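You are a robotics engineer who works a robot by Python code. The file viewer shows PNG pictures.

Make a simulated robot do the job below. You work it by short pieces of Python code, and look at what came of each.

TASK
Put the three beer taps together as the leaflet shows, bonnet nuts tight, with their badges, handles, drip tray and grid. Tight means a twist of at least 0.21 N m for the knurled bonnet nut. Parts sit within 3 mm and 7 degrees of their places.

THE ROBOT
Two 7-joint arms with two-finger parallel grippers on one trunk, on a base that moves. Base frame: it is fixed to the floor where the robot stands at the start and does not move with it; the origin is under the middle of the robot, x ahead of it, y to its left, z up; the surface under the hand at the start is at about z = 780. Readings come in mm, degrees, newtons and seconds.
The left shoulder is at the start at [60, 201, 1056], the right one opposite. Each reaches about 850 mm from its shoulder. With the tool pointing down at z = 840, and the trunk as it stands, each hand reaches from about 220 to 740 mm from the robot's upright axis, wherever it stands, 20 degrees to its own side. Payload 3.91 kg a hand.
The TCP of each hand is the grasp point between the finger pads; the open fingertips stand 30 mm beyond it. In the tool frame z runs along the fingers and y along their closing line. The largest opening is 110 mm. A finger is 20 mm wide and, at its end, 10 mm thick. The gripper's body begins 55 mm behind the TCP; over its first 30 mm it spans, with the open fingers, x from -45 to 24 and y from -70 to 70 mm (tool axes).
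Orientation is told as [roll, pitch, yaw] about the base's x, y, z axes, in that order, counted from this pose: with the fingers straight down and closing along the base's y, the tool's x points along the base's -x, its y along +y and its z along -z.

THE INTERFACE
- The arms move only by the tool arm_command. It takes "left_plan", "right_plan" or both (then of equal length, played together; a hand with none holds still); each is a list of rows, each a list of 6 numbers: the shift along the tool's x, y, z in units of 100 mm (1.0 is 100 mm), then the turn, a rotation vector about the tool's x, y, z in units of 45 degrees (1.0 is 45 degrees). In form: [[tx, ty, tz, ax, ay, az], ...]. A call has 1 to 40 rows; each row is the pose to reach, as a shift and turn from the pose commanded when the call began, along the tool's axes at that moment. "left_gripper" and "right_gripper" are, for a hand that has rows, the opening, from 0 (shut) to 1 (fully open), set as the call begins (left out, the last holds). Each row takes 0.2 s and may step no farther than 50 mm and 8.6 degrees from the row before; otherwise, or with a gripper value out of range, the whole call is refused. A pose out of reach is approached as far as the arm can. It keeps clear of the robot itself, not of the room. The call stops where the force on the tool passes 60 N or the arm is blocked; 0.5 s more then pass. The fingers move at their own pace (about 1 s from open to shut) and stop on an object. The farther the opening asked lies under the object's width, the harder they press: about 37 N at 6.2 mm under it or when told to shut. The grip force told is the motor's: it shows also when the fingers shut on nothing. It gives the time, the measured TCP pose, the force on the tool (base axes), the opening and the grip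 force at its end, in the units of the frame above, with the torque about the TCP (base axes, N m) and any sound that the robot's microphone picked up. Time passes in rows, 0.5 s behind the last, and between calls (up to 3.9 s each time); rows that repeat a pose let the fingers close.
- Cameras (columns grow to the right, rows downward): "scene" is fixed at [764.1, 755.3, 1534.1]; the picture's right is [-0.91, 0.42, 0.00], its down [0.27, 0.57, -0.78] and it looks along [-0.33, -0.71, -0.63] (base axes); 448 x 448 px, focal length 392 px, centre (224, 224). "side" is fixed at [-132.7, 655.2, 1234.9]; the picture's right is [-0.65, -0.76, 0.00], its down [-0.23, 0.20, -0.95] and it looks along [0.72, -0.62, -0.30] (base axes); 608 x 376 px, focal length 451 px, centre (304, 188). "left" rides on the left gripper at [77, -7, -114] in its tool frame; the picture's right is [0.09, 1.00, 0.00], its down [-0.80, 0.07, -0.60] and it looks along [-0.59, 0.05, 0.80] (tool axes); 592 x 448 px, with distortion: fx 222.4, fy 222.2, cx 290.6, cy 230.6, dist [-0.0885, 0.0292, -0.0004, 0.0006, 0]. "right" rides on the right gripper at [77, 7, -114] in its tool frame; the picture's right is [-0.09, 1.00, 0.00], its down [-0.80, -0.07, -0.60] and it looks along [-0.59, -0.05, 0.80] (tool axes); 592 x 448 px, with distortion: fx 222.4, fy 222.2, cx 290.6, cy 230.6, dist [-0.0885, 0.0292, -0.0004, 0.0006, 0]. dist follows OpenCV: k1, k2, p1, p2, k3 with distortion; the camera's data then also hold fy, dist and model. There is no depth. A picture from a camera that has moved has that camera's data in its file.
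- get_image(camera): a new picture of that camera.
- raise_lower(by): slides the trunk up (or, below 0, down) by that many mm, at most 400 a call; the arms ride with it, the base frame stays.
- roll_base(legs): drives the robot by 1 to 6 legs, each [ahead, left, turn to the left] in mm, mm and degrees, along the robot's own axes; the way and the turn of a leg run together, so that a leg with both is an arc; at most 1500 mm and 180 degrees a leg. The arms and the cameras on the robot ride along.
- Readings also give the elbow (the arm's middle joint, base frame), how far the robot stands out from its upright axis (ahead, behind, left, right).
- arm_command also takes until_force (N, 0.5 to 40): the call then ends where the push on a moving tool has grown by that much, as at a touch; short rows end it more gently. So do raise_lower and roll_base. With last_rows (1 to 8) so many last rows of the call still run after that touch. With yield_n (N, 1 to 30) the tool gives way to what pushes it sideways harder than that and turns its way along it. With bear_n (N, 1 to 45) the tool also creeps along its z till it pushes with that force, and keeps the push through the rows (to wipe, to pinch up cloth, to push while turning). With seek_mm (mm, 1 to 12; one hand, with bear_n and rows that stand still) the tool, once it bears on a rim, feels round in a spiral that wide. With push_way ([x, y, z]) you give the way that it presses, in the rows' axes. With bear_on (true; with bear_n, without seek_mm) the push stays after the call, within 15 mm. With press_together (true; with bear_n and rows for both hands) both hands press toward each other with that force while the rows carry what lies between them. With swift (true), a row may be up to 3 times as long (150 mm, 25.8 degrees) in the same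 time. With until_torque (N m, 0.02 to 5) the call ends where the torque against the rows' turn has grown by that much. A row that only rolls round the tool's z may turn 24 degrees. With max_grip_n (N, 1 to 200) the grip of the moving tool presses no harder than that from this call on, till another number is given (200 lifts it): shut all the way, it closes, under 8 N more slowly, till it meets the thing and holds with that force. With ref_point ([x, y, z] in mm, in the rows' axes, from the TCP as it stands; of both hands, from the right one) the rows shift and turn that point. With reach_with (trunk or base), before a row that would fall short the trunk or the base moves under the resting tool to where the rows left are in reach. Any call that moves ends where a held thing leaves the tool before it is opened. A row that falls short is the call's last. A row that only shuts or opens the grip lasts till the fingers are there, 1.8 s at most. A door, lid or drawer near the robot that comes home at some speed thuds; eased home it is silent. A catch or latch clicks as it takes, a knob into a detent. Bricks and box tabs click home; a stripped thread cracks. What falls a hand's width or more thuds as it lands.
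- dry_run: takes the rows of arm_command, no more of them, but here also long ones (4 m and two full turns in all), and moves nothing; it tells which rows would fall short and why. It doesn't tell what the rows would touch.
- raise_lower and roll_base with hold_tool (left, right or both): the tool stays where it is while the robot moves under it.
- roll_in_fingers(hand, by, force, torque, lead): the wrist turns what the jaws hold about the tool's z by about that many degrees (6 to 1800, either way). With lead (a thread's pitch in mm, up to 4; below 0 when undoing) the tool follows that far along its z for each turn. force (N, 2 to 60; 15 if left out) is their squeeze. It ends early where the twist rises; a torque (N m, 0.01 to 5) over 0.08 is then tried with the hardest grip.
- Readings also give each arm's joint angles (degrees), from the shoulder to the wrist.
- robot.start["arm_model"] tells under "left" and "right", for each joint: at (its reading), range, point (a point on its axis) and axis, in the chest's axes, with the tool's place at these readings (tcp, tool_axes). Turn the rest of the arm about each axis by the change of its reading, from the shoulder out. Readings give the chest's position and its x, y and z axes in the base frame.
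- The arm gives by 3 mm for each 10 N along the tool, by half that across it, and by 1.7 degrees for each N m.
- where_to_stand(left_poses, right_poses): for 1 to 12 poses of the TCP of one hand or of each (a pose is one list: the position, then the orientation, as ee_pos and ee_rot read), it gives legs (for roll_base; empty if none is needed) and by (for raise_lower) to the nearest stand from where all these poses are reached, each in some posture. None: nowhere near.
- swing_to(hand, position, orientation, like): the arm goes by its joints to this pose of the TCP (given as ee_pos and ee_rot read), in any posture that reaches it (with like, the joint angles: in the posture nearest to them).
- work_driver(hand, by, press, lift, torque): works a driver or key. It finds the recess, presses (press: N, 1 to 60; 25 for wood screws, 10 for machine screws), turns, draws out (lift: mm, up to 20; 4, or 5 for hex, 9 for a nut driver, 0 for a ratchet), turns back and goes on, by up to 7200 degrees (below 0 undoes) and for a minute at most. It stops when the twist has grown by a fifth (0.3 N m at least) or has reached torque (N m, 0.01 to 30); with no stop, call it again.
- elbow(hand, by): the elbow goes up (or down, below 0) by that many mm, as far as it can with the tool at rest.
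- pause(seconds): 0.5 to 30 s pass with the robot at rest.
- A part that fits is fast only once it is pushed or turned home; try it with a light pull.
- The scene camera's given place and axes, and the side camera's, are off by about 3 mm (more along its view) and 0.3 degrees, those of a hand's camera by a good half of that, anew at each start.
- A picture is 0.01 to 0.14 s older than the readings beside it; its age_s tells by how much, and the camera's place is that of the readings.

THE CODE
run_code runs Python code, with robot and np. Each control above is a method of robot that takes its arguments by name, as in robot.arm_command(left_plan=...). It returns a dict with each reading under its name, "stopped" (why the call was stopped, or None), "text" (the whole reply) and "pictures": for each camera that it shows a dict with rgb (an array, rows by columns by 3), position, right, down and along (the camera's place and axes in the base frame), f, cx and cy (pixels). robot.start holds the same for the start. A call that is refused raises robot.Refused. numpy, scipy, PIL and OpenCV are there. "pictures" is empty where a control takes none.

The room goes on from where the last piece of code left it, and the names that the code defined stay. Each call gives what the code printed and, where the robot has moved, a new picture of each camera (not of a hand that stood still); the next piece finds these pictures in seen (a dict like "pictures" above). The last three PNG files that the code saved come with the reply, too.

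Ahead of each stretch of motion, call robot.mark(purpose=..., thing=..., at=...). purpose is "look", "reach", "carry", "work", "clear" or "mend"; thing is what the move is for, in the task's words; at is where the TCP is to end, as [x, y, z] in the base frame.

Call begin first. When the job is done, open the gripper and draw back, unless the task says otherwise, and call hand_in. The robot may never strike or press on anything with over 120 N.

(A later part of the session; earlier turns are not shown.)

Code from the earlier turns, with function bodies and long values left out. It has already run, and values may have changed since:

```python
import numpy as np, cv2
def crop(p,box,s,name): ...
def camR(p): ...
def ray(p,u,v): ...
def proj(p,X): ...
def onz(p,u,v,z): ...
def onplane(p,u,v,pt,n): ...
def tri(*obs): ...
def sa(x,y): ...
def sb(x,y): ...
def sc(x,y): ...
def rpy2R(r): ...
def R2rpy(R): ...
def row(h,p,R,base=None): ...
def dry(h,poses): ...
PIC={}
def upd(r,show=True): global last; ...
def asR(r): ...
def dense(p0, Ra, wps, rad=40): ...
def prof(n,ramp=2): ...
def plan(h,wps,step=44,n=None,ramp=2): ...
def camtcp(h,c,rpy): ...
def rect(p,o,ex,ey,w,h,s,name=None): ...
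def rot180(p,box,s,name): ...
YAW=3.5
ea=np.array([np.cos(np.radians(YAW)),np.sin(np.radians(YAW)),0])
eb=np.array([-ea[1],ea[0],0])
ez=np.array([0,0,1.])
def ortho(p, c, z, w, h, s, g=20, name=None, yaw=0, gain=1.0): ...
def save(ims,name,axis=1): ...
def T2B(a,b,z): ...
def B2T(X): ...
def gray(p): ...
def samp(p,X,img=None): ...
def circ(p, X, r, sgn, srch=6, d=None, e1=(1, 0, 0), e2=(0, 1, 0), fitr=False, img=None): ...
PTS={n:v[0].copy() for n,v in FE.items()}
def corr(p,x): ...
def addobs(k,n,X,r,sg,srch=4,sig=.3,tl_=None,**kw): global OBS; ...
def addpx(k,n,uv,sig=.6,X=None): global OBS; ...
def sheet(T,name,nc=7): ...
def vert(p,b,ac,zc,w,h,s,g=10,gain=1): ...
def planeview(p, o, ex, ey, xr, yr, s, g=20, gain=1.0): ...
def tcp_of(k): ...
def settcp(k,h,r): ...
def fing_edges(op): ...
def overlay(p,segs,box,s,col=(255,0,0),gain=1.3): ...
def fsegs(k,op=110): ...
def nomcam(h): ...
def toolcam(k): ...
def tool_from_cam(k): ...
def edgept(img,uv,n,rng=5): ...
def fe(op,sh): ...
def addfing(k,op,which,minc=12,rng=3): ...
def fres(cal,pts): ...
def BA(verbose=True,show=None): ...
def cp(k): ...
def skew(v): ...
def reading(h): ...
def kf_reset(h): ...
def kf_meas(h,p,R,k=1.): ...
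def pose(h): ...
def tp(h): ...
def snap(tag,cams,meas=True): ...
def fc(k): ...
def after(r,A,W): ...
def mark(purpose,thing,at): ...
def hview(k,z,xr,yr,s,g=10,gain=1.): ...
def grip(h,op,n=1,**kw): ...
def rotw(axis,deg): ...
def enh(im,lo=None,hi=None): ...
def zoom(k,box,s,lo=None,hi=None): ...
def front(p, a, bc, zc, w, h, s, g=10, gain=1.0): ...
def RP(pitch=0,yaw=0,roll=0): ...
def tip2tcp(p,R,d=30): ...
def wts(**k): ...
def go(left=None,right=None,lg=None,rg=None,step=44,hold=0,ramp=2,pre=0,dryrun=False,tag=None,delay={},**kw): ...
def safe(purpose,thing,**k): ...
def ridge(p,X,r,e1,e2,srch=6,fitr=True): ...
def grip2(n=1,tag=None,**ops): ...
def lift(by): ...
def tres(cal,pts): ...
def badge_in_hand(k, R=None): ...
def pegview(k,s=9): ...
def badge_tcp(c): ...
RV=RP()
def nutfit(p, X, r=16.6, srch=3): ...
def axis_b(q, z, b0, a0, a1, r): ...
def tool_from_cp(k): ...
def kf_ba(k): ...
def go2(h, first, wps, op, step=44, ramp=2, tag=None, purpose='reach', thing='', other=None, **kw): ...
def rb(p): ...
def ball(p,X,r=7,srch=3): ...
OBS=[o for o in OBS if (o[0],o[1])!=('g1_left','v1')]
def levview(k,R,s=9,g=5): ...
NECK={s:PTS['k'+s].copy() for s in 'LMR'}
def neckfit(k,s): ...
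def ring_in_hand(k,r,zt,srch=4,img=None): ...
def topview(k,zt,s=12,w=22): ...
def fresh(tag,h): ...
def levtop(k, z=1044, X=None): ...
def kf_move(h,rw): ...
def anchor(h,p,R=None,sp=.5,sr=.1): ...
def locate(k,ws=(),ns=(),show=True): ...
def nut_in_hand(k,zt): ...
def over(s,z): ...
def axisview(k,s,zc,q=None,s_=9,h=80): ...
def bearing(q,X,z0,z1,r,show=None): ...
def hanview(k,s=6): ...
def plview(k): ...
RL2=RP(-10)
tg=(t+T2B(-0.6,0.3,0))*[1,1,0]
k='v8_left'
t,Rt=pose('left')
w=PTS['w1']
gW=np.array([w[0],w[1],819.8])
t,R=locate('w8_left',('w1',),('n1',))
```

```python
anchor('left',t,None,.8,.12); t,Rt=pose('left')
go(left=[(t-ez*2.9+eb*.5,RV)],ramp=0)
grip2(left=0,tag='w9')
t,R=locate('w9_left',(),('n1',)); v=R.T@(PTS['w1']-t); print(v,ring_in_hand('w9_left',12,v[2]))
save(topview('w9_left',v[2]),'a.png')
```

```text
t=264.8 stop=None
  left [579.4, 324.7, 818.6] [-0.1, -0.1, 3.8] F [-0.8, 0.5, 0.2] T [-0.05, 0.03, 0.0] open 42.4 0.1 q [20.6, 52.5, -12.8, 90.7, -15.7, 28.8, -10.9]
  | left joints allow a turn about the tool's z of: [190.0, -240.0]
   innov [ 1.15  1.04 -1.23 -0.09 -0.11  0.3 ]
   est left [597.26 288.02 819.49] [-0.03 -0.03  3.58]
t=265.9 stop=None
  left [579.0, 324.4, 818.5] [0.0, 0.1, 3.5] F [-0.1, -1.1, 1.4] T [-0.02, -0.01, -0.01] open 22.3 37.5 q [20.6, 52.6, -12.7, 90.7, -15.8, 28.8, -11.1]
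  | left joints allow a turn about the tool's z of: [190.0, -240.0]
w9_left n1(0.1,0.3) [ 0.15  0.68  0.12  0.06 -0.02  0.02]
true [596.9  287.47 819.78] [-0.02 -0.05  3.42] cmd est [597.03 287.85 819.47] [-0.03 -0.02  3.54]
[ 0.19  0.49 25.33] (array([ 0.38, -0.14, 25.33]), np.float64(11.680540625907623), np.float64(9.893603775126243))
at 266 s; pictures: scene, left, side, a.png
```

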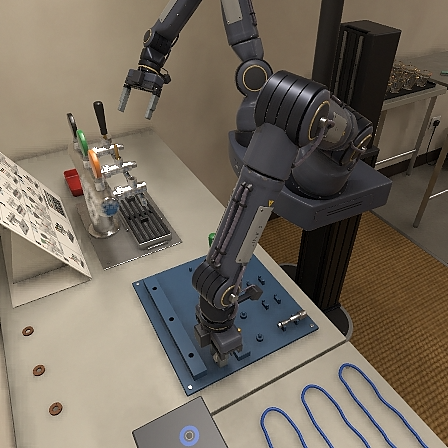

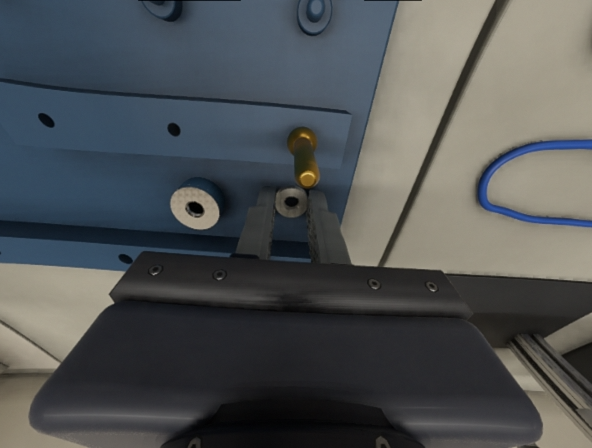

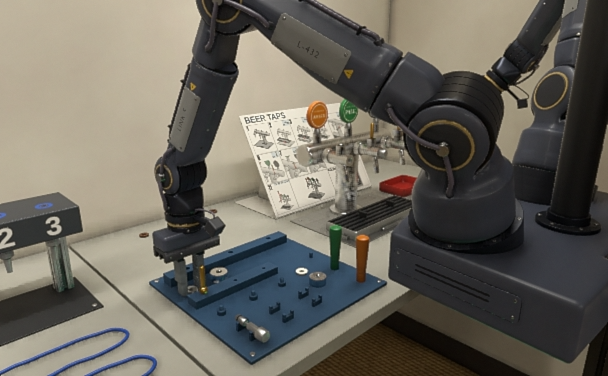

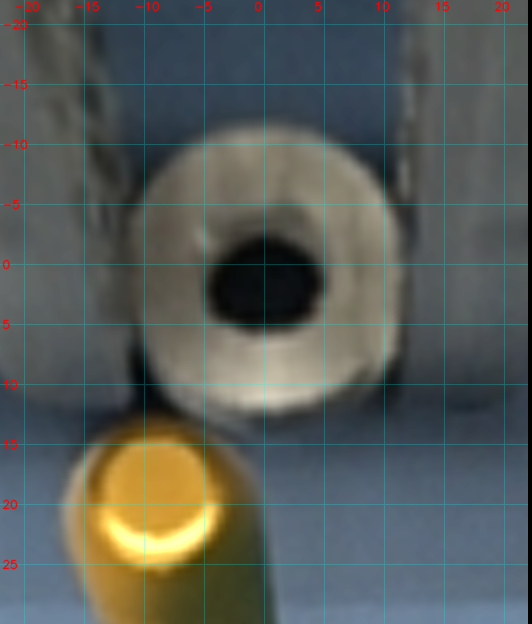

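```python
t,Rt=pose('left')
W=[(t+ez*100,RV,40),(T2B(590,60,1095),RV,80),(over('M',1138)+ea*.3,RV,25),(over('M',1106)+ea*.3,RV)]
r=safe('carry','washer of the middle tap',left=W,step=34,ramp=4,tag='w10')
k='w10_left'
if not r['stopped']:
    print([B2T(neckfit(k,s)-NECK[s]) for s in 'L'],levtop(k,X=NECK['M']),tp('left'))
    save([topview(k,25.3),ortho(fc(k),(610,-265.8),1043.5,44,52,12,g=5,yaw=YAW,gain=1.3),ortho(fc(k),(610,-265.8),1001.6,44,52,12,g=5,yaw=YAW,gain=1.3)],'a.png')
```

```text
27 rows: every row is in reach
t=272.3 stop=None
  left [625.3, -229.0, 1102.9] [0.0, 0.1, 3.5] F [0.4, 0.0, 0.2] T [0.01, 0.03, -0.01] open 22.3 37.2 q [-43.0, 62.9, -3.5, 48.5, -12.0, 82.1, 47.3]
  | left joints allow a turn about the tool's z of: [230.0, -140.0]
   innov [-0.73 -1.15 -3.1  -0.01  0.1  -0.  ]
   est left [ 610.67 -266.2  1104.73] [0.08 0.01 3.48]
[array([-0.7 ,  0.39,  0.  ])] (np.float64(612.1538452828007), np.float64(-266.0892165860515), np.float64(7.900000000001796)) (array([ 610.71, -266.24, 1104.58]), array([0.08, 0.01, 3.47]))
at 272 s; pictures: scene, left, side, a.png
```

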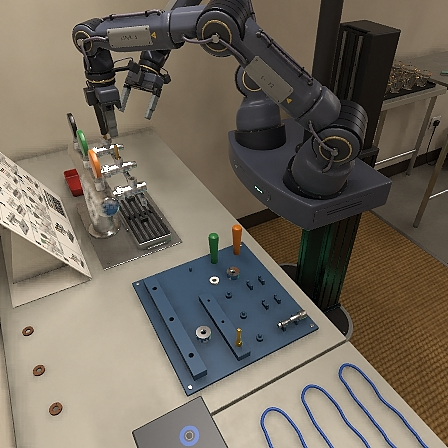

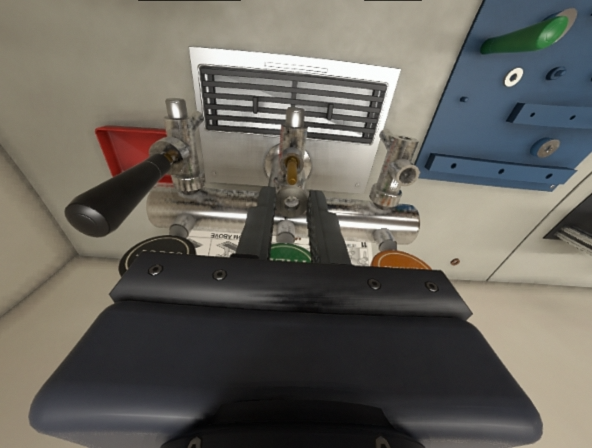

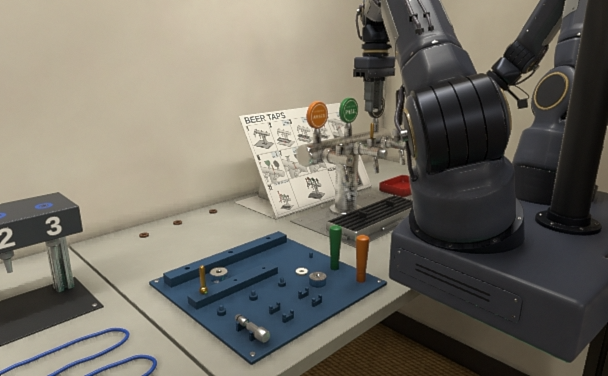

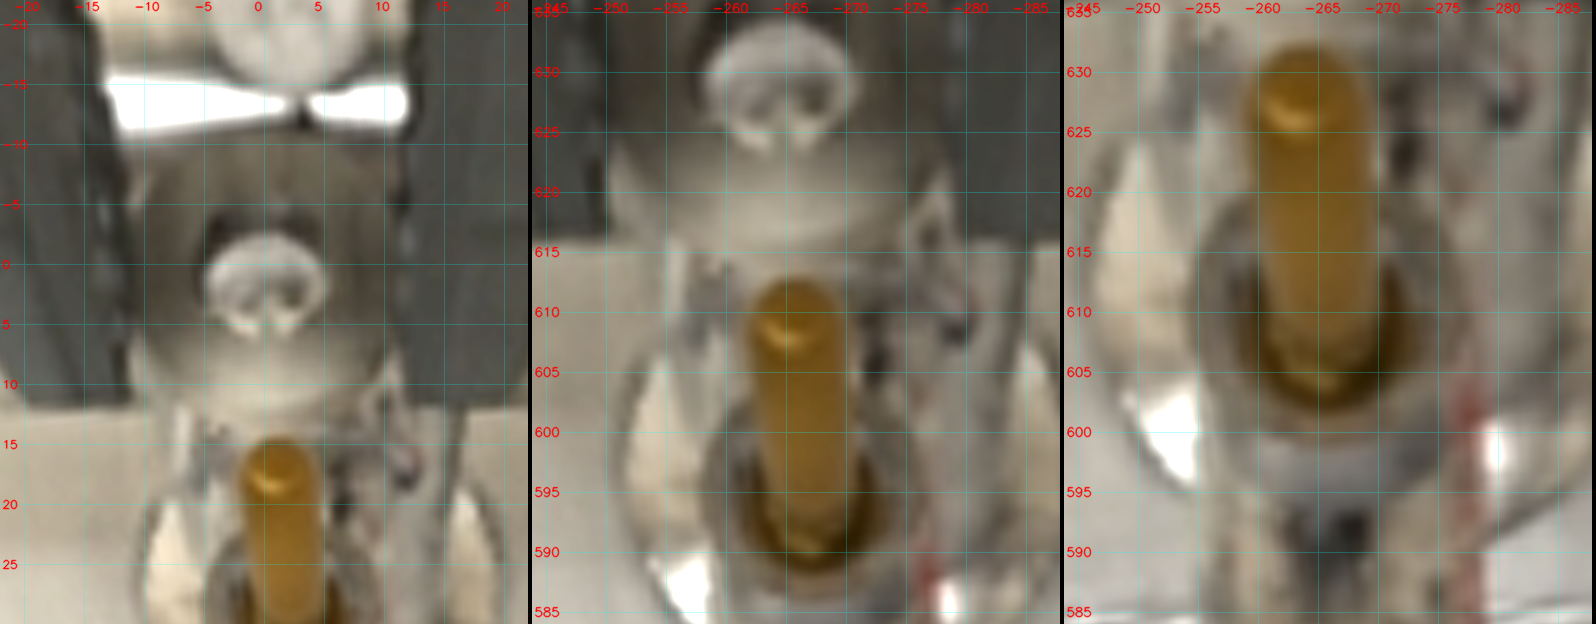

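```python
import inspect
print(tp('left'))
print(list(PIC.keys())[-12:])
print({k:np.round(B2T(v),1) for k,v in PTS.items()})
```

```text
(array([ 610.71, -266.24, 1104.58]), array([0.08, 0.01, 3.47]))
['v5_left', 'v6_left', 'v7_left', 'v8_left', 'v8_scene', 'v8_right', 'w7_left', 'w7_scene', 'w7_side', 'w8_left', 'w9_left', 'w10_left']
{'s1': array([372.6, 317.3, 790. ]), 's2': array([373. ,   1.5, 789.2]), 's3': array([677.5, 316.9, 789.3]), 's4': array([677.9,   1.7, 788.8]), 'w1': array([596.7, 288. , 794.4]), 'w2': array([599.6,  63.5, 793.6]), 'w3': array([503.2,  88.5, 793.8]), 'n1': array([600.7, 222.9, 805.2]), 'n2': array([603. , 133.3, 804.7]), 'n3': array([451.7,  94.7, 804.7]), 'kL': array([ 610.7, -145.5, 1001.6]), 'kM': array([ 610.5, -265.5, 1001.6]), 'kR': array([ 610.4, -385.5, 1001.6]), 'bL': array([ 691.3, -145.5, 1020.2]), 'bM': array([ 691.2, -265.5, 1020.2]), 'bR': array([ 691. , -385.5, 1020.2]), '_sh': array([59.6, 61.5,  9.7]), '_sc': array([25.6, 23. , 44.7]), '_sc2': array([-66.,   4.,   0.]), 'dO': array([643.3, 264. , 855.1]), 'dG': array([643.4, 159.2, 854.9]), 'dB': array([643.8,  54.2, 854.5]), 'hG': array([649.8, 159.3, 808.6]), 'v1': array([550.4, 149.4, 812. ]), 'v2': array([550.4, 219.5, 811.9]), 'v3': array([550. , 289.2, 812.7]), 'n2b': array([599.1, 138.1, 805.4])}
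at 272 s; pictures: none, as the robot has not moved
```

```python
p,R=pose('left')
tgt=p+(-0.4)*ea+0.3*eb
tgt[2]=1077
mark('carry','white washer of the middle tap',tgt)
r=go(left=[(tgt,RV)],step=14,ramp=2,tag='w11')
print(tp('left'))
```

```text
t=273.1 stop=None
  left [626.7, -226.0, 1075.1] [0.0, 0.1, 3.5] F [-0.9, 0.7, 0.0] T [-0.04, 0.01, 0.01] open 22.3 37.0 q [-42.4, 63.6, -3.7, 52.5, -12.1, 77.4, 47.6]
  | left joints allow a turn about the tool's z of: [240.0, -140.0]
   innov [ 1.3   2.18 -1.9  -0.01  0.1   0.  ]
   est left [ 610.63 -265.66 1076.67] [0.01 0.02 3.51]
(array([ 610.48, -265.64, 1076.57]), array([0.02, 0.01, 3.49]))
at 273 s; pictures: scene, left, side
```

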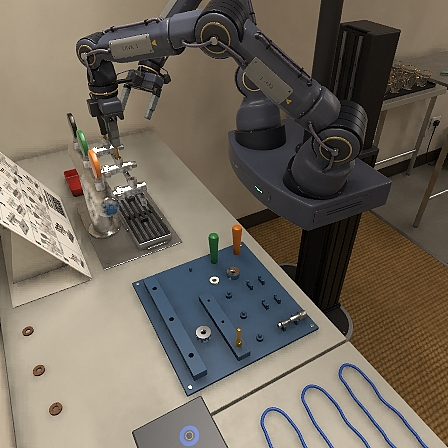

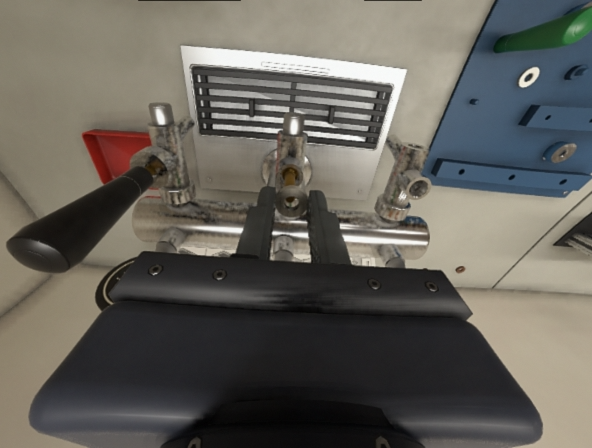

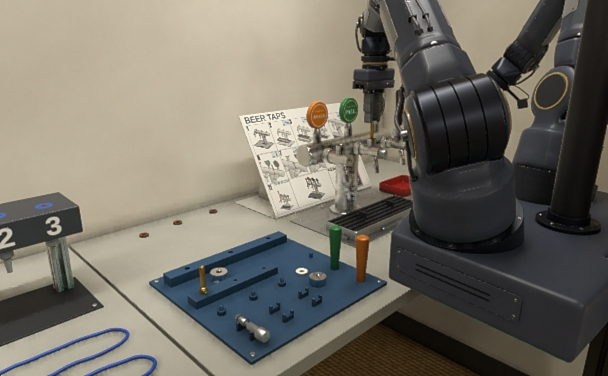

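```python
k='w11_left'
t,Rt=PIC[k]['tcp']
zr=(Rt.T@(over('M',1043.5)-t))[2]; print('rod top tool z',zr, Rt.T@(over('M',1043.5)-t))
save([zoom(k,(250,140,335,240),7),topview(k,25.3),topview(k,zr)],'a.png')
```

```text
rod top tool z 33.0727078401848 [-0.18 -0.01 33.07]
at 273 s; pictures: a.png
```

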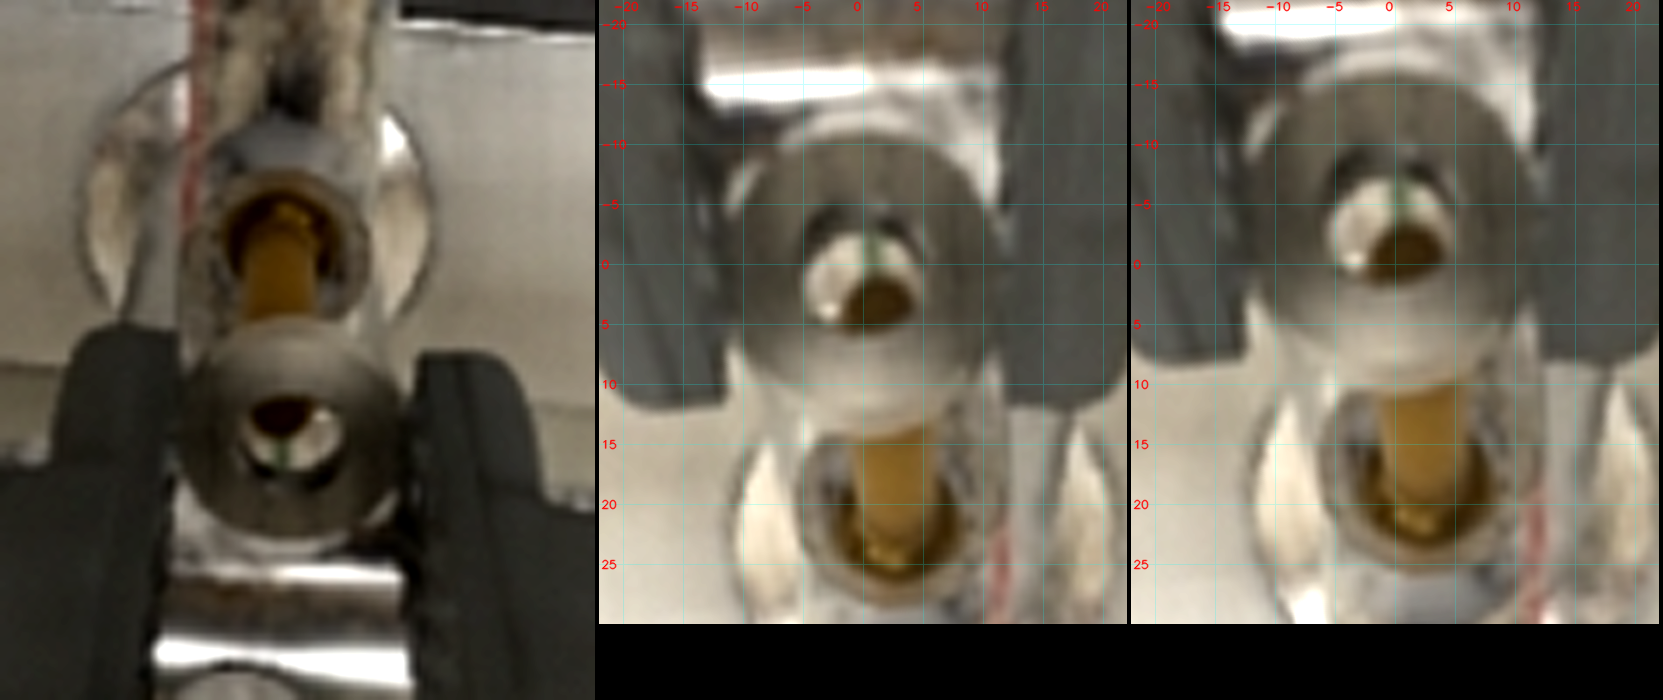

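```python
p,R=pose('left')
t1=p-0.7*eb; t1[2]=1072
t2=t1.copy(); t2[2]=1029
mark('carry','white washer of the middle tap',t2)
r=go(left=[(t1,RV),(t2,RV)],step=5,ramp=3,until_force=4,tag='w12')
print(tp('left'))
k='w12_left'
save([zoom(k,(250,140,335,240),7),topview(k,25.3)],'a.png')
```

```text
t=276.3 stop=stopped in row 13 (left hand): the force on the tool changed by as much as was asked; the commanded pose now lies on the row's line, as far along as the tool got
  left [624.9, -228.0, 1032.4] [0.0, 0.1, 3.5] F [0.9, 0.6, -1.8] T [0.02, -0.01, -0.02] open 22.3 36.7 q [-41.6, 66.0, -4.0, 55.6, -12.3, 71.7, 48.0]
  | left joints allow a turn about the tool's z of: [240.0, -140.0] | stopped in row 13 (left hand): the force on the tool changed by as much as was asked; the commanded pose now lies on the row's line, as far along as the tool got
   est left [ 609.82 -265.72 1032.4 ] [0.  0.1 3.5]
(array([ 609.76, -265.99, 1032.94]), array([0.02, 0.06, 3.43]))
at 276 s; pictures: scene, left, side, a.png
```

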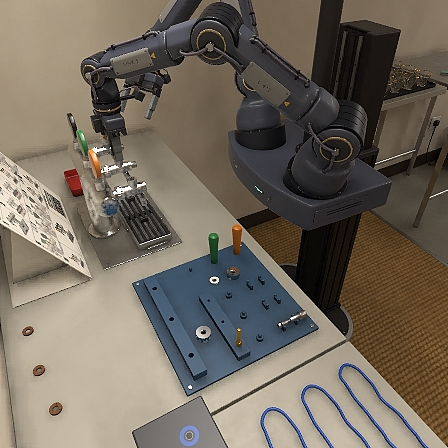

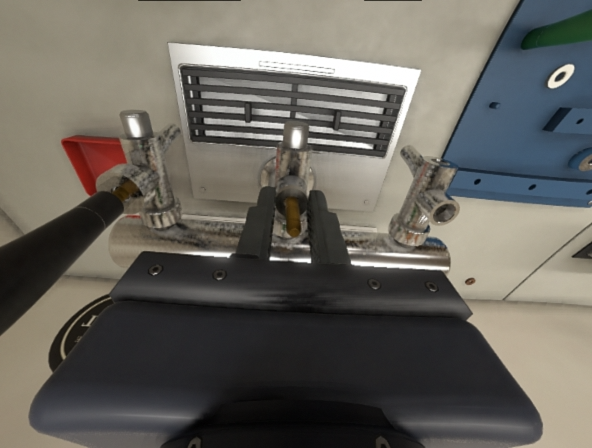

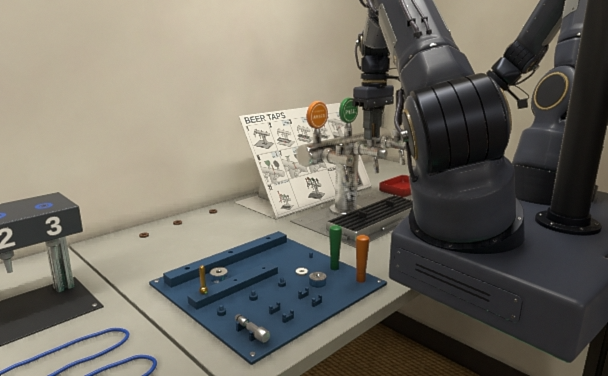

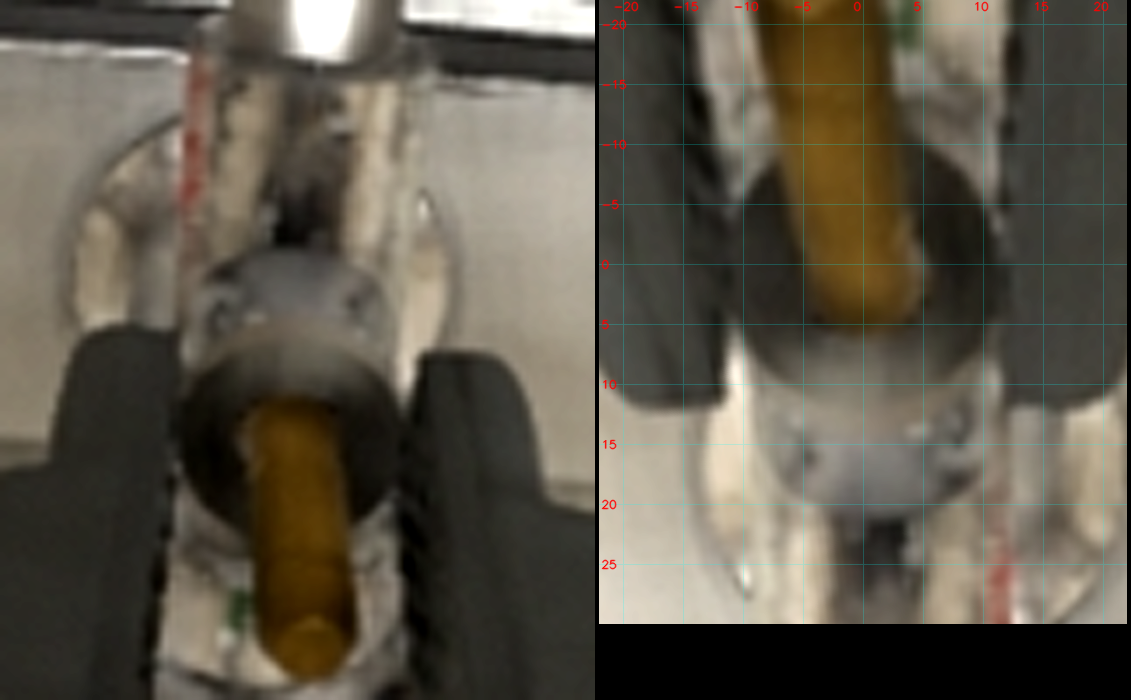

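```python
p,R=pose('left')
n1=PTS['n1']
pre=np.array([n1[0],n1[1],868.])
r=go2('left',[(p,R),(p+ez*0.5,R),(p+ez*3,R)],[(p-ea*10+ez*26,RV),(p-ea*38+ez*42,RV),(T2B(570,-120,1068),RV),(T2B(585,100,985),RV),(pre+ez*45,RV),(pre,RV)],52,step=40,ramp=3,tag='n20',thing='bonnet nut of the middle tap')
k='n20_left'
t,R=locate(k,['w3'],['n1','n3'])
print(B2T(PTS['n1']))
```

```text
22 rows every row is in reach
t=282.2 stop=None
  left [587.0, 257.6, 866.3] [0.0, 0.2, 3.5] F [-0.4, -1.0, 0.0] T [-0.01, 0.01, 0.01] open 52.5 0.1 q [10.5, 46.9, -12.6, 97.2, -19.0, 31.5, 0.3]
  | left joints allow a turn about the tool's z of: [200.0, -230.0]
   innov [ 1.02 -1.52 -1.7  -0.01  0.2  -0.  ]
   est left [601.12 222.19 867.03] [-0.07  0.06  3.47]
n20_left w3(-0.5,-5.2) n1(1.7,-0.6) n3(-0.2,0.4) [-1.72 -0.85  1.7   0.05 -0.03  0.41]
true [602.48 220.59 865.51] [-0.18 -0.01  3.71] cmd est [601.46 222.23 867.19] [-0.05  0.06  3.43]
[600.73 222.81 805.42]
at 282 s; pictures: scene, left, side
```

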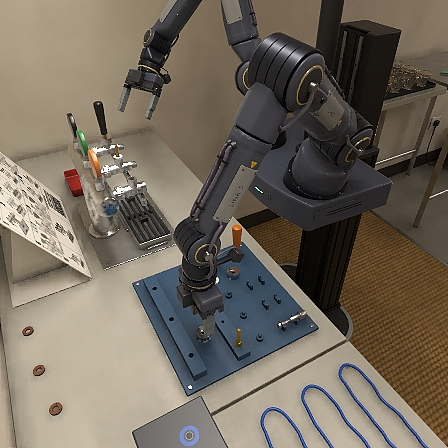

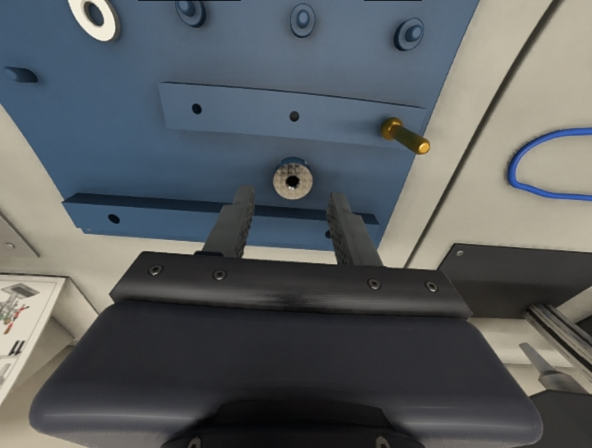

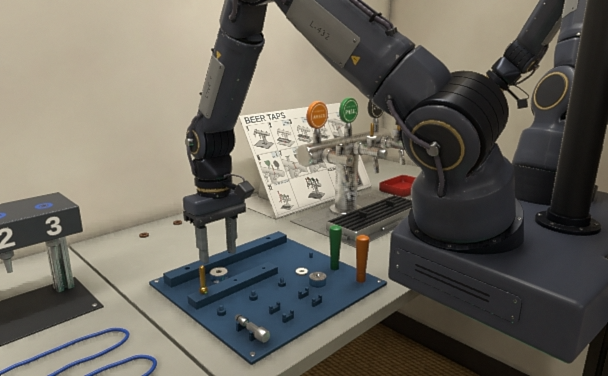

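```python
k='n20_left'
OBS=[o for o in OBS if not(o[0]==k and o[1] in('w3','n3'))]
t,R=locate(k,[],['n1'])
q=fc(k); c,uv,sc,rr=nutfit(q,PTS['n1'],srch=5); print('nut in KF frame',B2T(c),rr,'tcp',B2T(PIC[k]['tcp'][0]))
t0,Rt=PIC[k]['tcp']; zt=(Rt.T@(PTS['n1']-t0))[2]; print(zt, nut_in_hand(k,zt))
save([zoom(k,(250,140,335,225),7),topview(k,zt,w=26)],'a.png')
```

```text
n20_left n1(-0.1,-0.2) [-0.25 -0.49 -0.09 -0.06  0.03  0.01]
true [601.39 221.84 867.02] [-0.01  0.12  3.35] cmd est [601.46 222.23 867.19] [-0.05  0.06  3.43]
nut in KF frame [601.18 223.38 805.21] 16.507949114481704 tcp [601.46 222.23 867.19]
61.98339782745519 (array([ 0.24,  1.2 , 61.98]), np.float64(16.504170207937136), np.float64(10.211053861341727))
at 282 s; pictures: a.png
```

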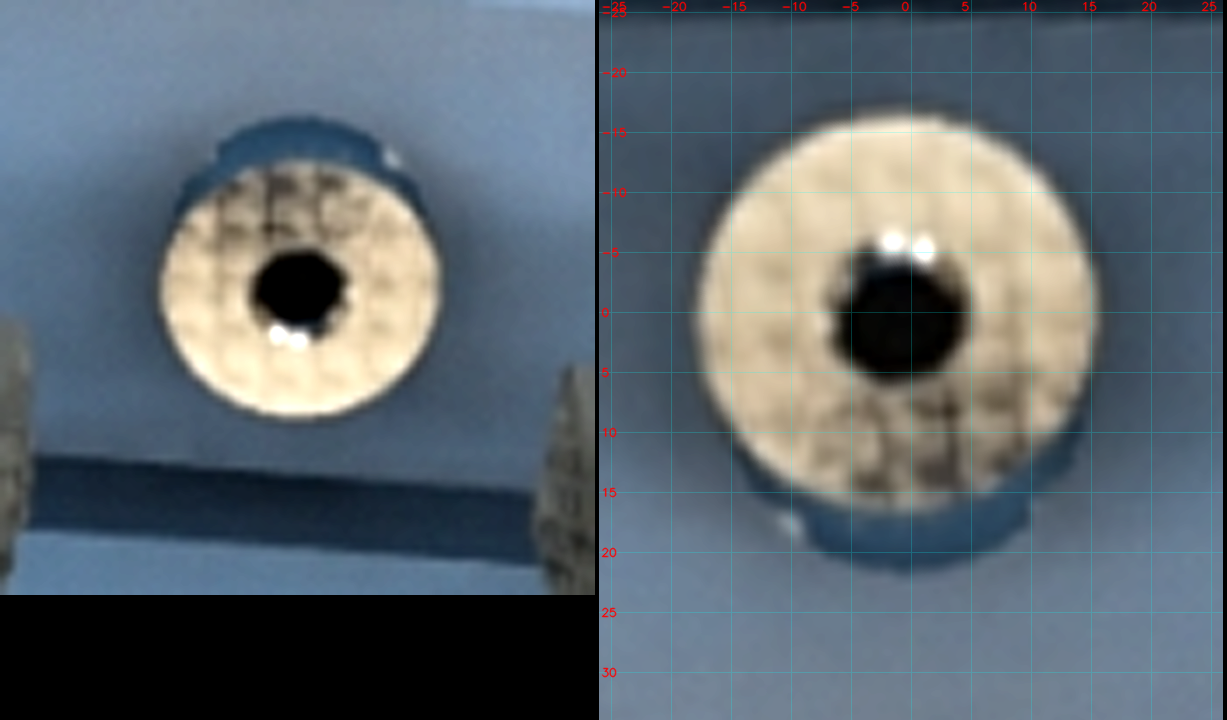

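```python
p,R=pose('left')
g=p+R@np.array([0.24,1.2,46.3])
print(B2T(g))
mark('reach','bonnet nut of the middle tap',g)
r=go(left=[(g,RV)],lg=44,step=16,ramp=3,tag='n21')
k='n21_left'
for zt in (14.5,15.5,16.5): print(nut_in_hand(k,zt))
save([zoom(k,(235,150,350,260),6),topview(k,15.5,w=26)],'a.png')
```

```text
[601.17 223.39 820.89]
t=283.5 stop=None
  left [588.1, 259.9, 820.7] [0.1, 0.3, 3.3] F [1.0, 1.3, -0.2] T [0.01, -0.03, -0.02] open 44.5 0.1 q [12.6, 53.5, -12.9, 94.7, -19.2, 26.9, 0.3]
  | left joints allow a turn about the tool's z of: [210.0, -230.0]
   innov [ 1.69  0.23 -0.19  0.08  0.31 -0.2 ]
   est left [601.61 223.44 820.89] [0.01 0.05 3.45]
(array([ 2.37, -0.85, 14.5 ]), np.float64(16.221122676667076), np.float64(9.214620535592545))
(array([ 1.76, -0.8 , 15.5 ]), np.float64(16.349130482361666), np.float64(9.202439755772337))
(array([ 1.16, -0.76, 16.5 ]), np.float64(16.478071388047205), np.float64(9.190592741205865))
at 283 s; pictures: scene, left, side, a.png
```

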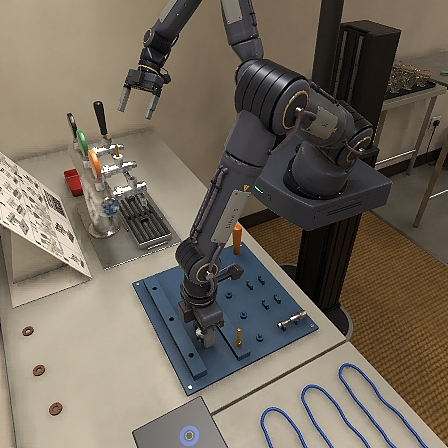

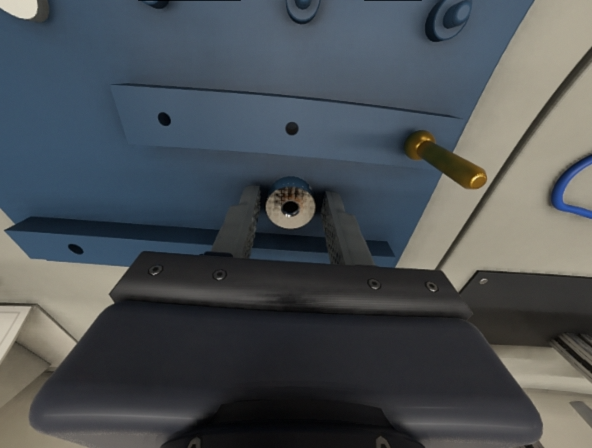

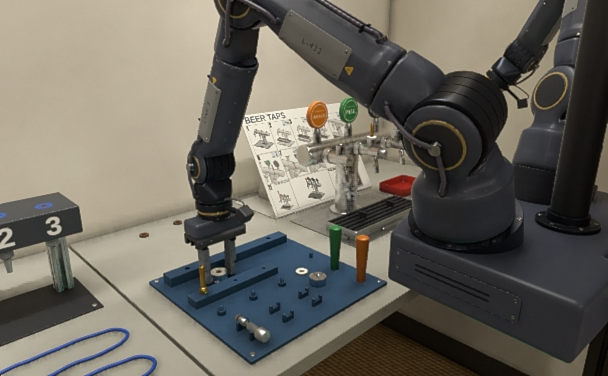

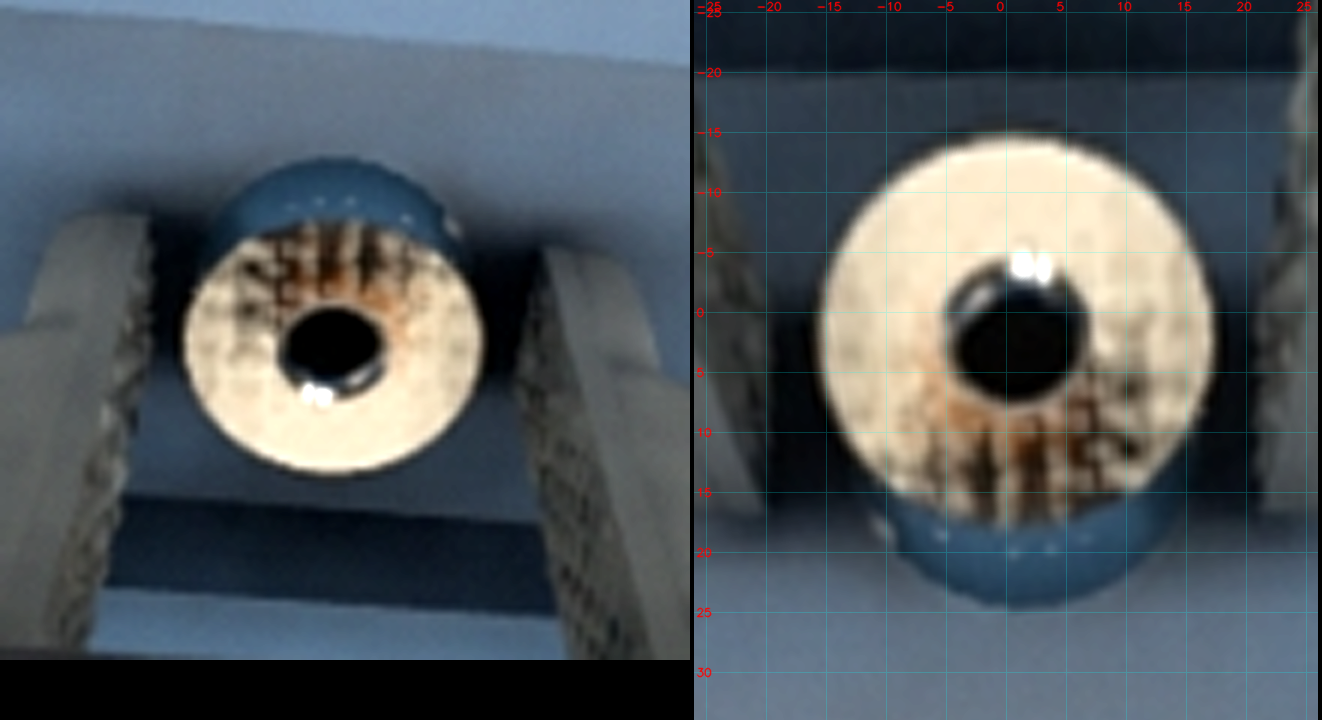

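```python
p,R=pose('left')
g=p+R@np.array([1.3,-0.8,0.4])
mark('reach','bonnet nut of the middle tap',g)
r=go(left=[(g,RV)],lg=0,step=16,ramp=1,hold=4,tag='n22')
k='n22_left'
for zt in (14.5,15.5,16.5): print(nut_in_hand(k,zt))
print([k for k in PIC if k.startswith('n') and k.endswith('left')])
save([zoom(k,(235,150,350,260),6),topview(k,15.5,w=26)],'a.png')
```

```text
t=284.5 stop=None
  left [585.3, 259.0, 820.0] [0.3, -0.3, 3.4] F [0.8, -0.1, 0.4] T [-0.01, 0.01, -0.04] open 32.3 37.3 q [12.1, 53.4, -13.4, 95.8, -19.4, 25.5, 0.8]
  | left joints allow a turn about the tool's z of: [210.0, -230.0]
   innov [-0.27 -0.02 -0.68  0.32 -0.28 -0.1 ]
   est left [600.3  222.82 820.63] [ 0.03 -0.04  3.49]
(array([-0.31, -0.15, 14.5 ]), np.float64(16.139675557033016), np.float64(7.00170932777537))
(array([-0.93, -0.1 , 15.5 ]), np.float64(16.271600036204383), np.float64(6.992087717036921))
(array([-1.54, -0.04, 16.5 ]), np.float64(16.402772148003663), np.float64(6.982769299113406))
['n4_left', 'n20_left', 'n21_left', 'n22_left']
at 285 s; pictures: scene, left, side, a.png
```

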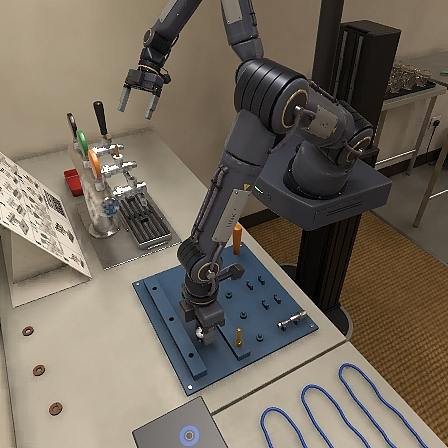

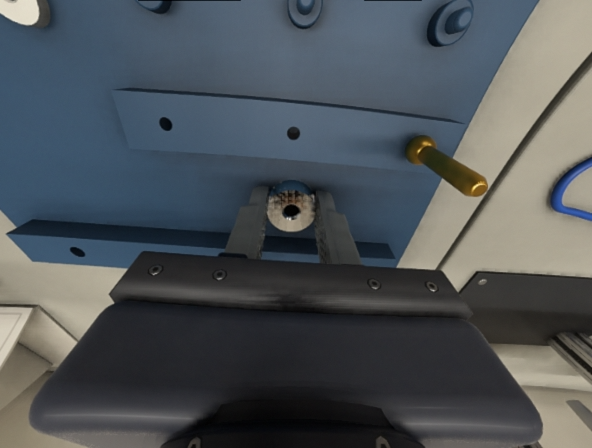

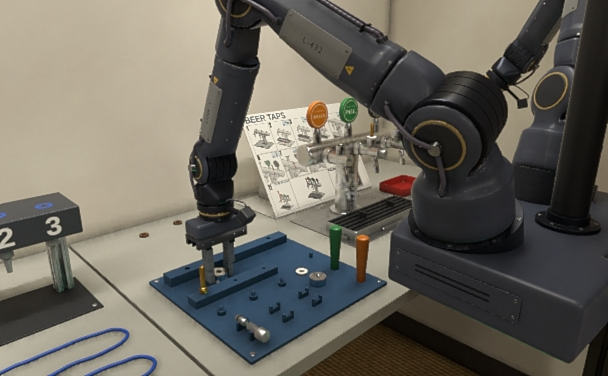

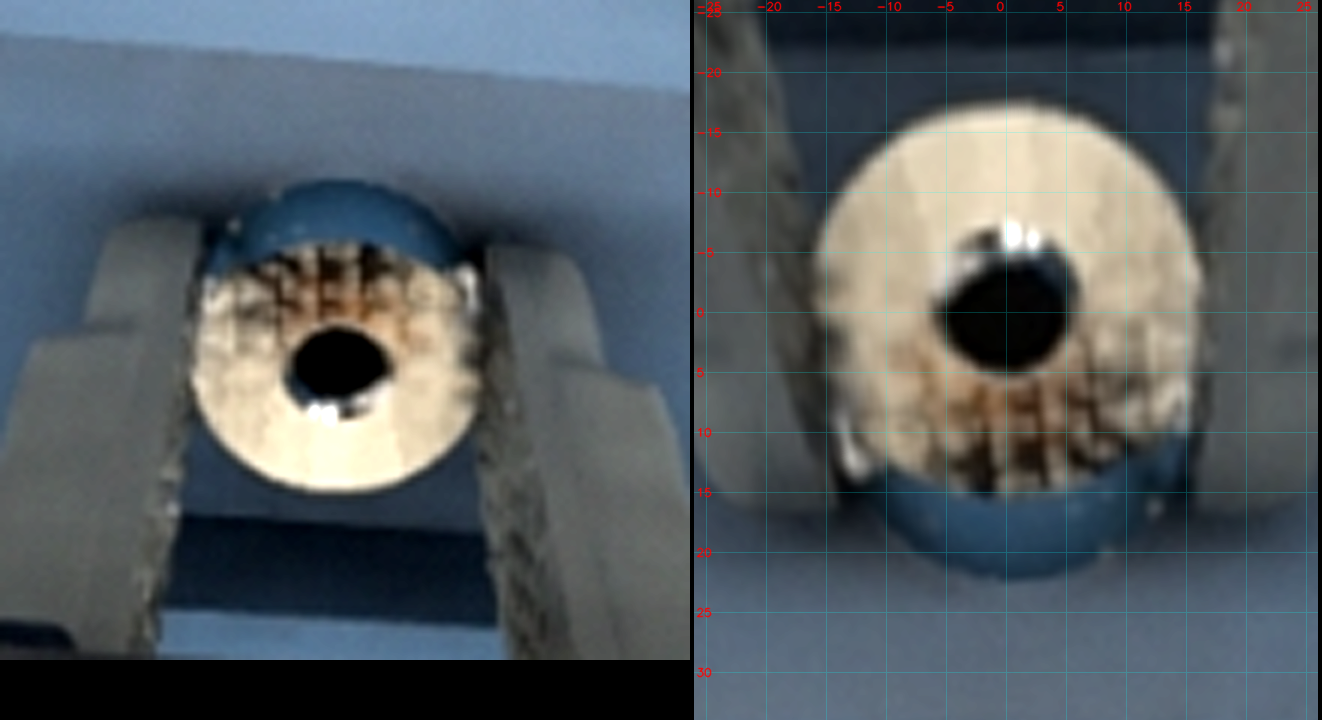

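```python
p,R=pose('left')
hov=over('M',1112)+0.5*(-ea)
r=safe('carry','bonnet nut of the middle tap',left=[(p+ez*60,RV),(T2B(598,120,1010),RV),(T2B(603,-100,1125),RV),(hov+ez*28,RV),(hov,RV)],step=32,ramp=4,tag='n23')
k='n23_left'
for zt in (14.5,15.5): print(nut_in_hand(k,zt))
t,Rt=PIC[k]['tcp']; rt=Rt.T@(over('M',1043.5)-t); print('rod top in tool',rt)
save([zoom(k,(235,130,350,260),5),topview(k,14.8,w=22),topview(k,rt[2],w=22)],'a.png')
```

```text
25 rows: every row is in reach
t=290.0 stop=None
  left [625.3, -228.2, 1112.8] [-0.1, -0.1, 3.5] F [0.1, -0.4, -0.3] T [-0.02, 0.02, -0.01] open 32.3 36.9 q [-43.6, 62.1, -4.1, 48.5, -11.4, 82.8, 47.2]
  | left joints allow a turn about the tool's z of: [230.0, -140.0]
   innov [ 0.07 -0.31  0.8  -0.09 -0.11 -0.  ]
   est left [ 610.13 -265.63 1112.2 ] [-0.02 -0.01  3.5 ]
(array([ 1.84, -0.44, 14.5 ]), np.float64(15.88150675632646), np.float64(1.5623702430085984))
(array([ 1.24, -0.38, 15.5 ]), np.float64(16.012514648399204), np.float64(1.560180958522415))
rod top in tool [-0.77  0.06 68.92]
at 290 s; pictures: scene, left, side, a.png
```

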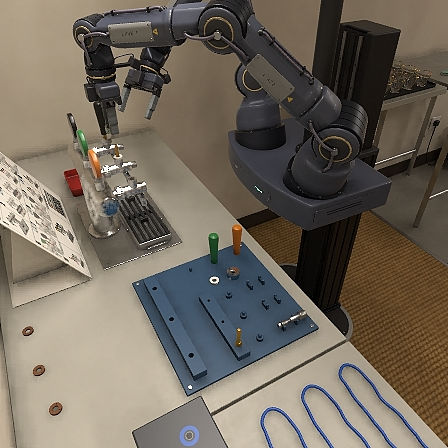

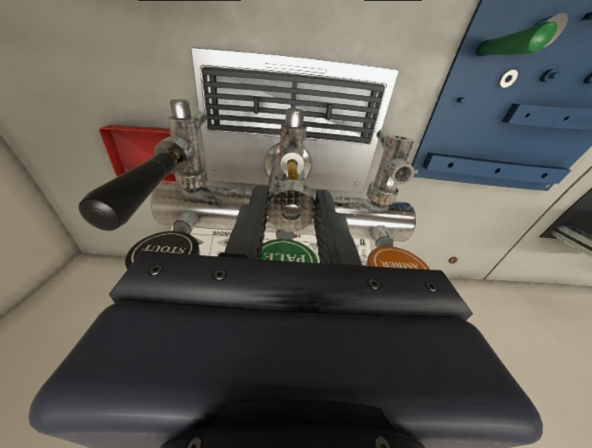

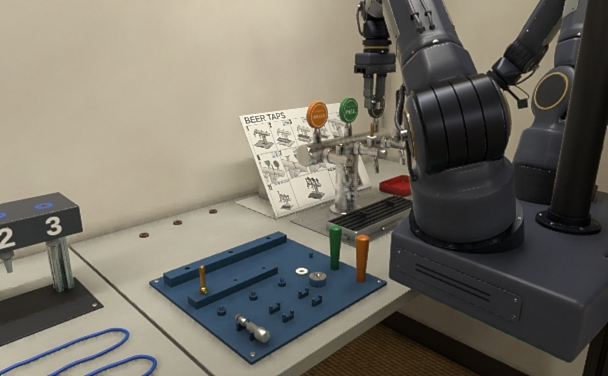

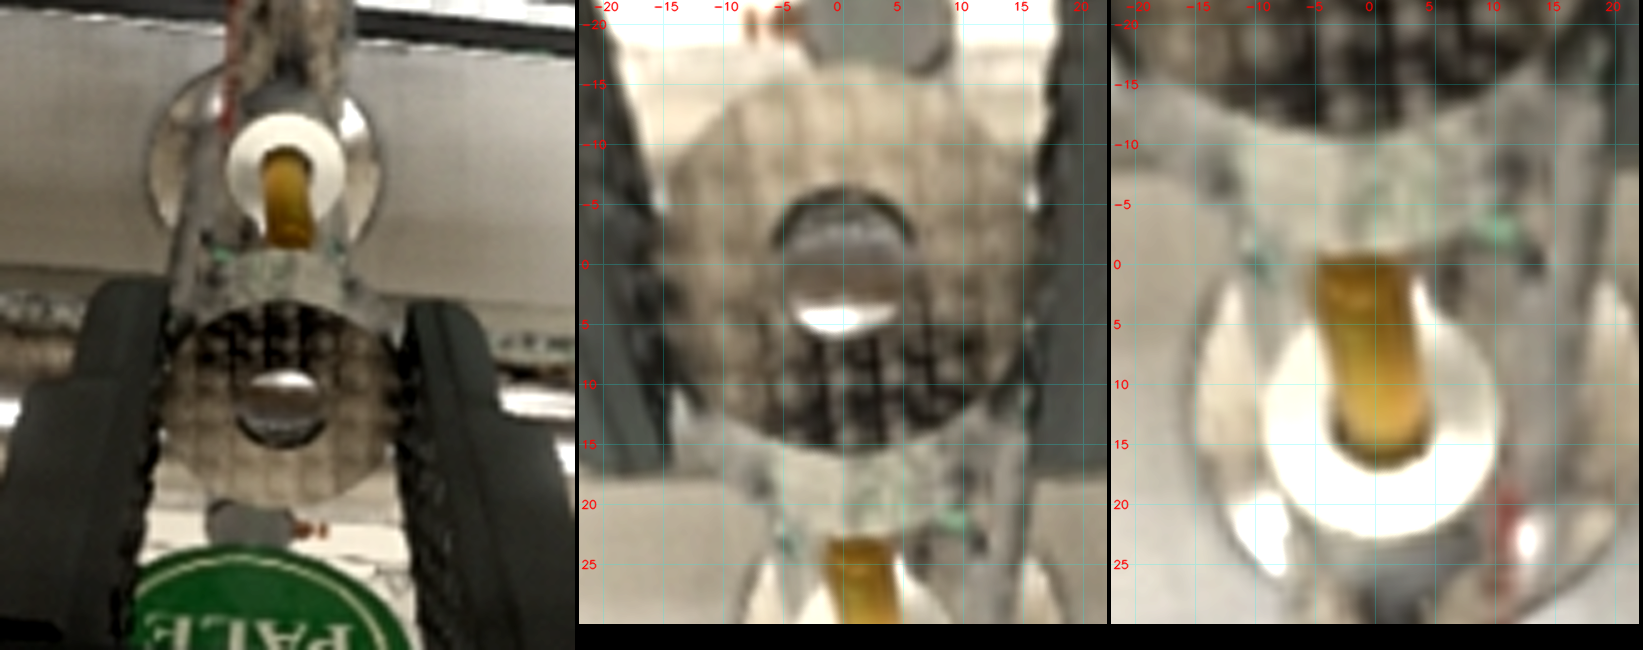

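```python
k='n23_left'
t,Rt=PIC[k]['tcp']; zt=(Rt.T@(over('M',1007)-t))[2]; print(zt)
for dz in(-1,0,1): print(ring_in_hand(k,12.0,zt+dz))
save([topview(k,zt,w=22),topview(k,1112.2-1030,w=22)],'a.png')
```

```text
105.42444890287578
(array([ -0.04,   0.8 , 104.42]), np.float64(11.903762656394445), np.float64(15.107848221708998))
(array([ -0.4 ,   0.83, 105.42]), np.float64(11.955963519218802), np.float64(15.104523778513448))
(array([ -0.76,   0.86, 106.42]), np.float64(12.01251358183588), np.float64(15.101574388756319))
at 290 s; pictures: a.png
```

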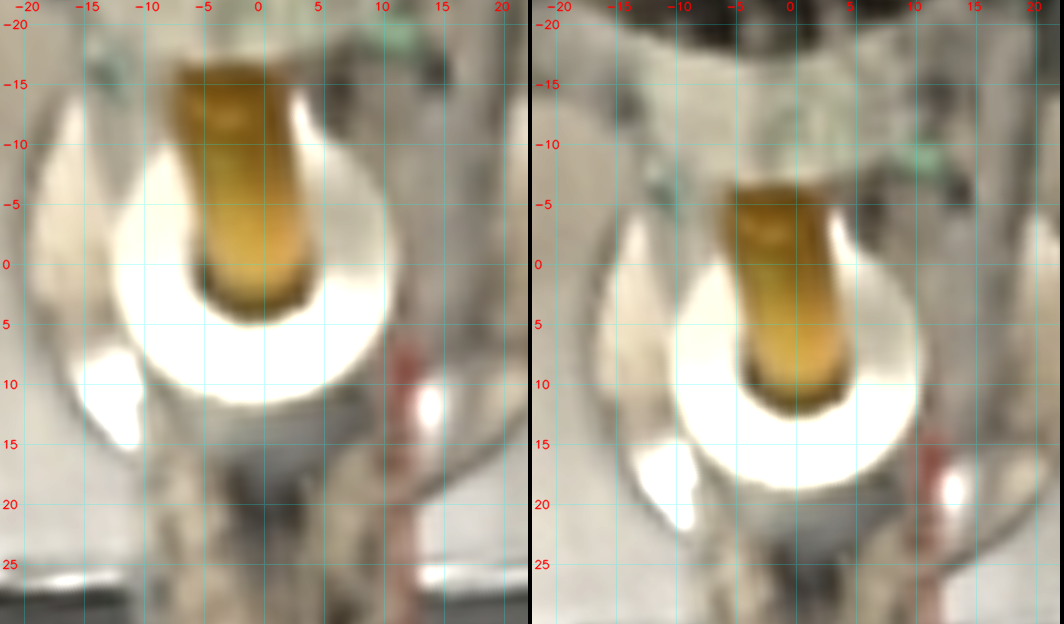

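```python
p,R=pose('left')
g=p+R@np.array([0.0,0.8,0]); g[2]=1064
mark('carry','bonnet nut of the middle tap',g)
r=go(left=[(p+R@np.array([0,0.8,18]),RV),(g,RV)],step=13,ramp=3,tag='n24')
k='n24_left'
t,Rt=PIC[k]['tcp']; zt=(Rt.T@(over('M',1007)-t))[2]; zr=zt-36.5; print(zt,zr)
save([zoom(k,(235,130,350,260),5),topview(k,14.8,w=22),topview(k,zt,w=22)],'a.png')
```

```text
t=292.2 stop=None
  left [625.0, -226.5, 1063.3] [-0.1, -0.1, 3.5] F [-0.5, 0.0, -0.8] T [0.0, -0.01, -0.01] open 32.3 37.1 q [-42.5, 63.8, -4.4, 54.0, -11.6, 75.4, 47.6]
  | left joints allow a turn about the tool's z of: [240.0, -140.0]
   innov [ 0.12  0.64 -0.7  -0.09 -0.11 -0.  ]
   est left [ 609.86 -264.79 1063.94] [-0.01 -0.01  3.5 ]
57.01333464505806 20.51333464505806
at 292 s; pictures: scene, left, side, a.png
```

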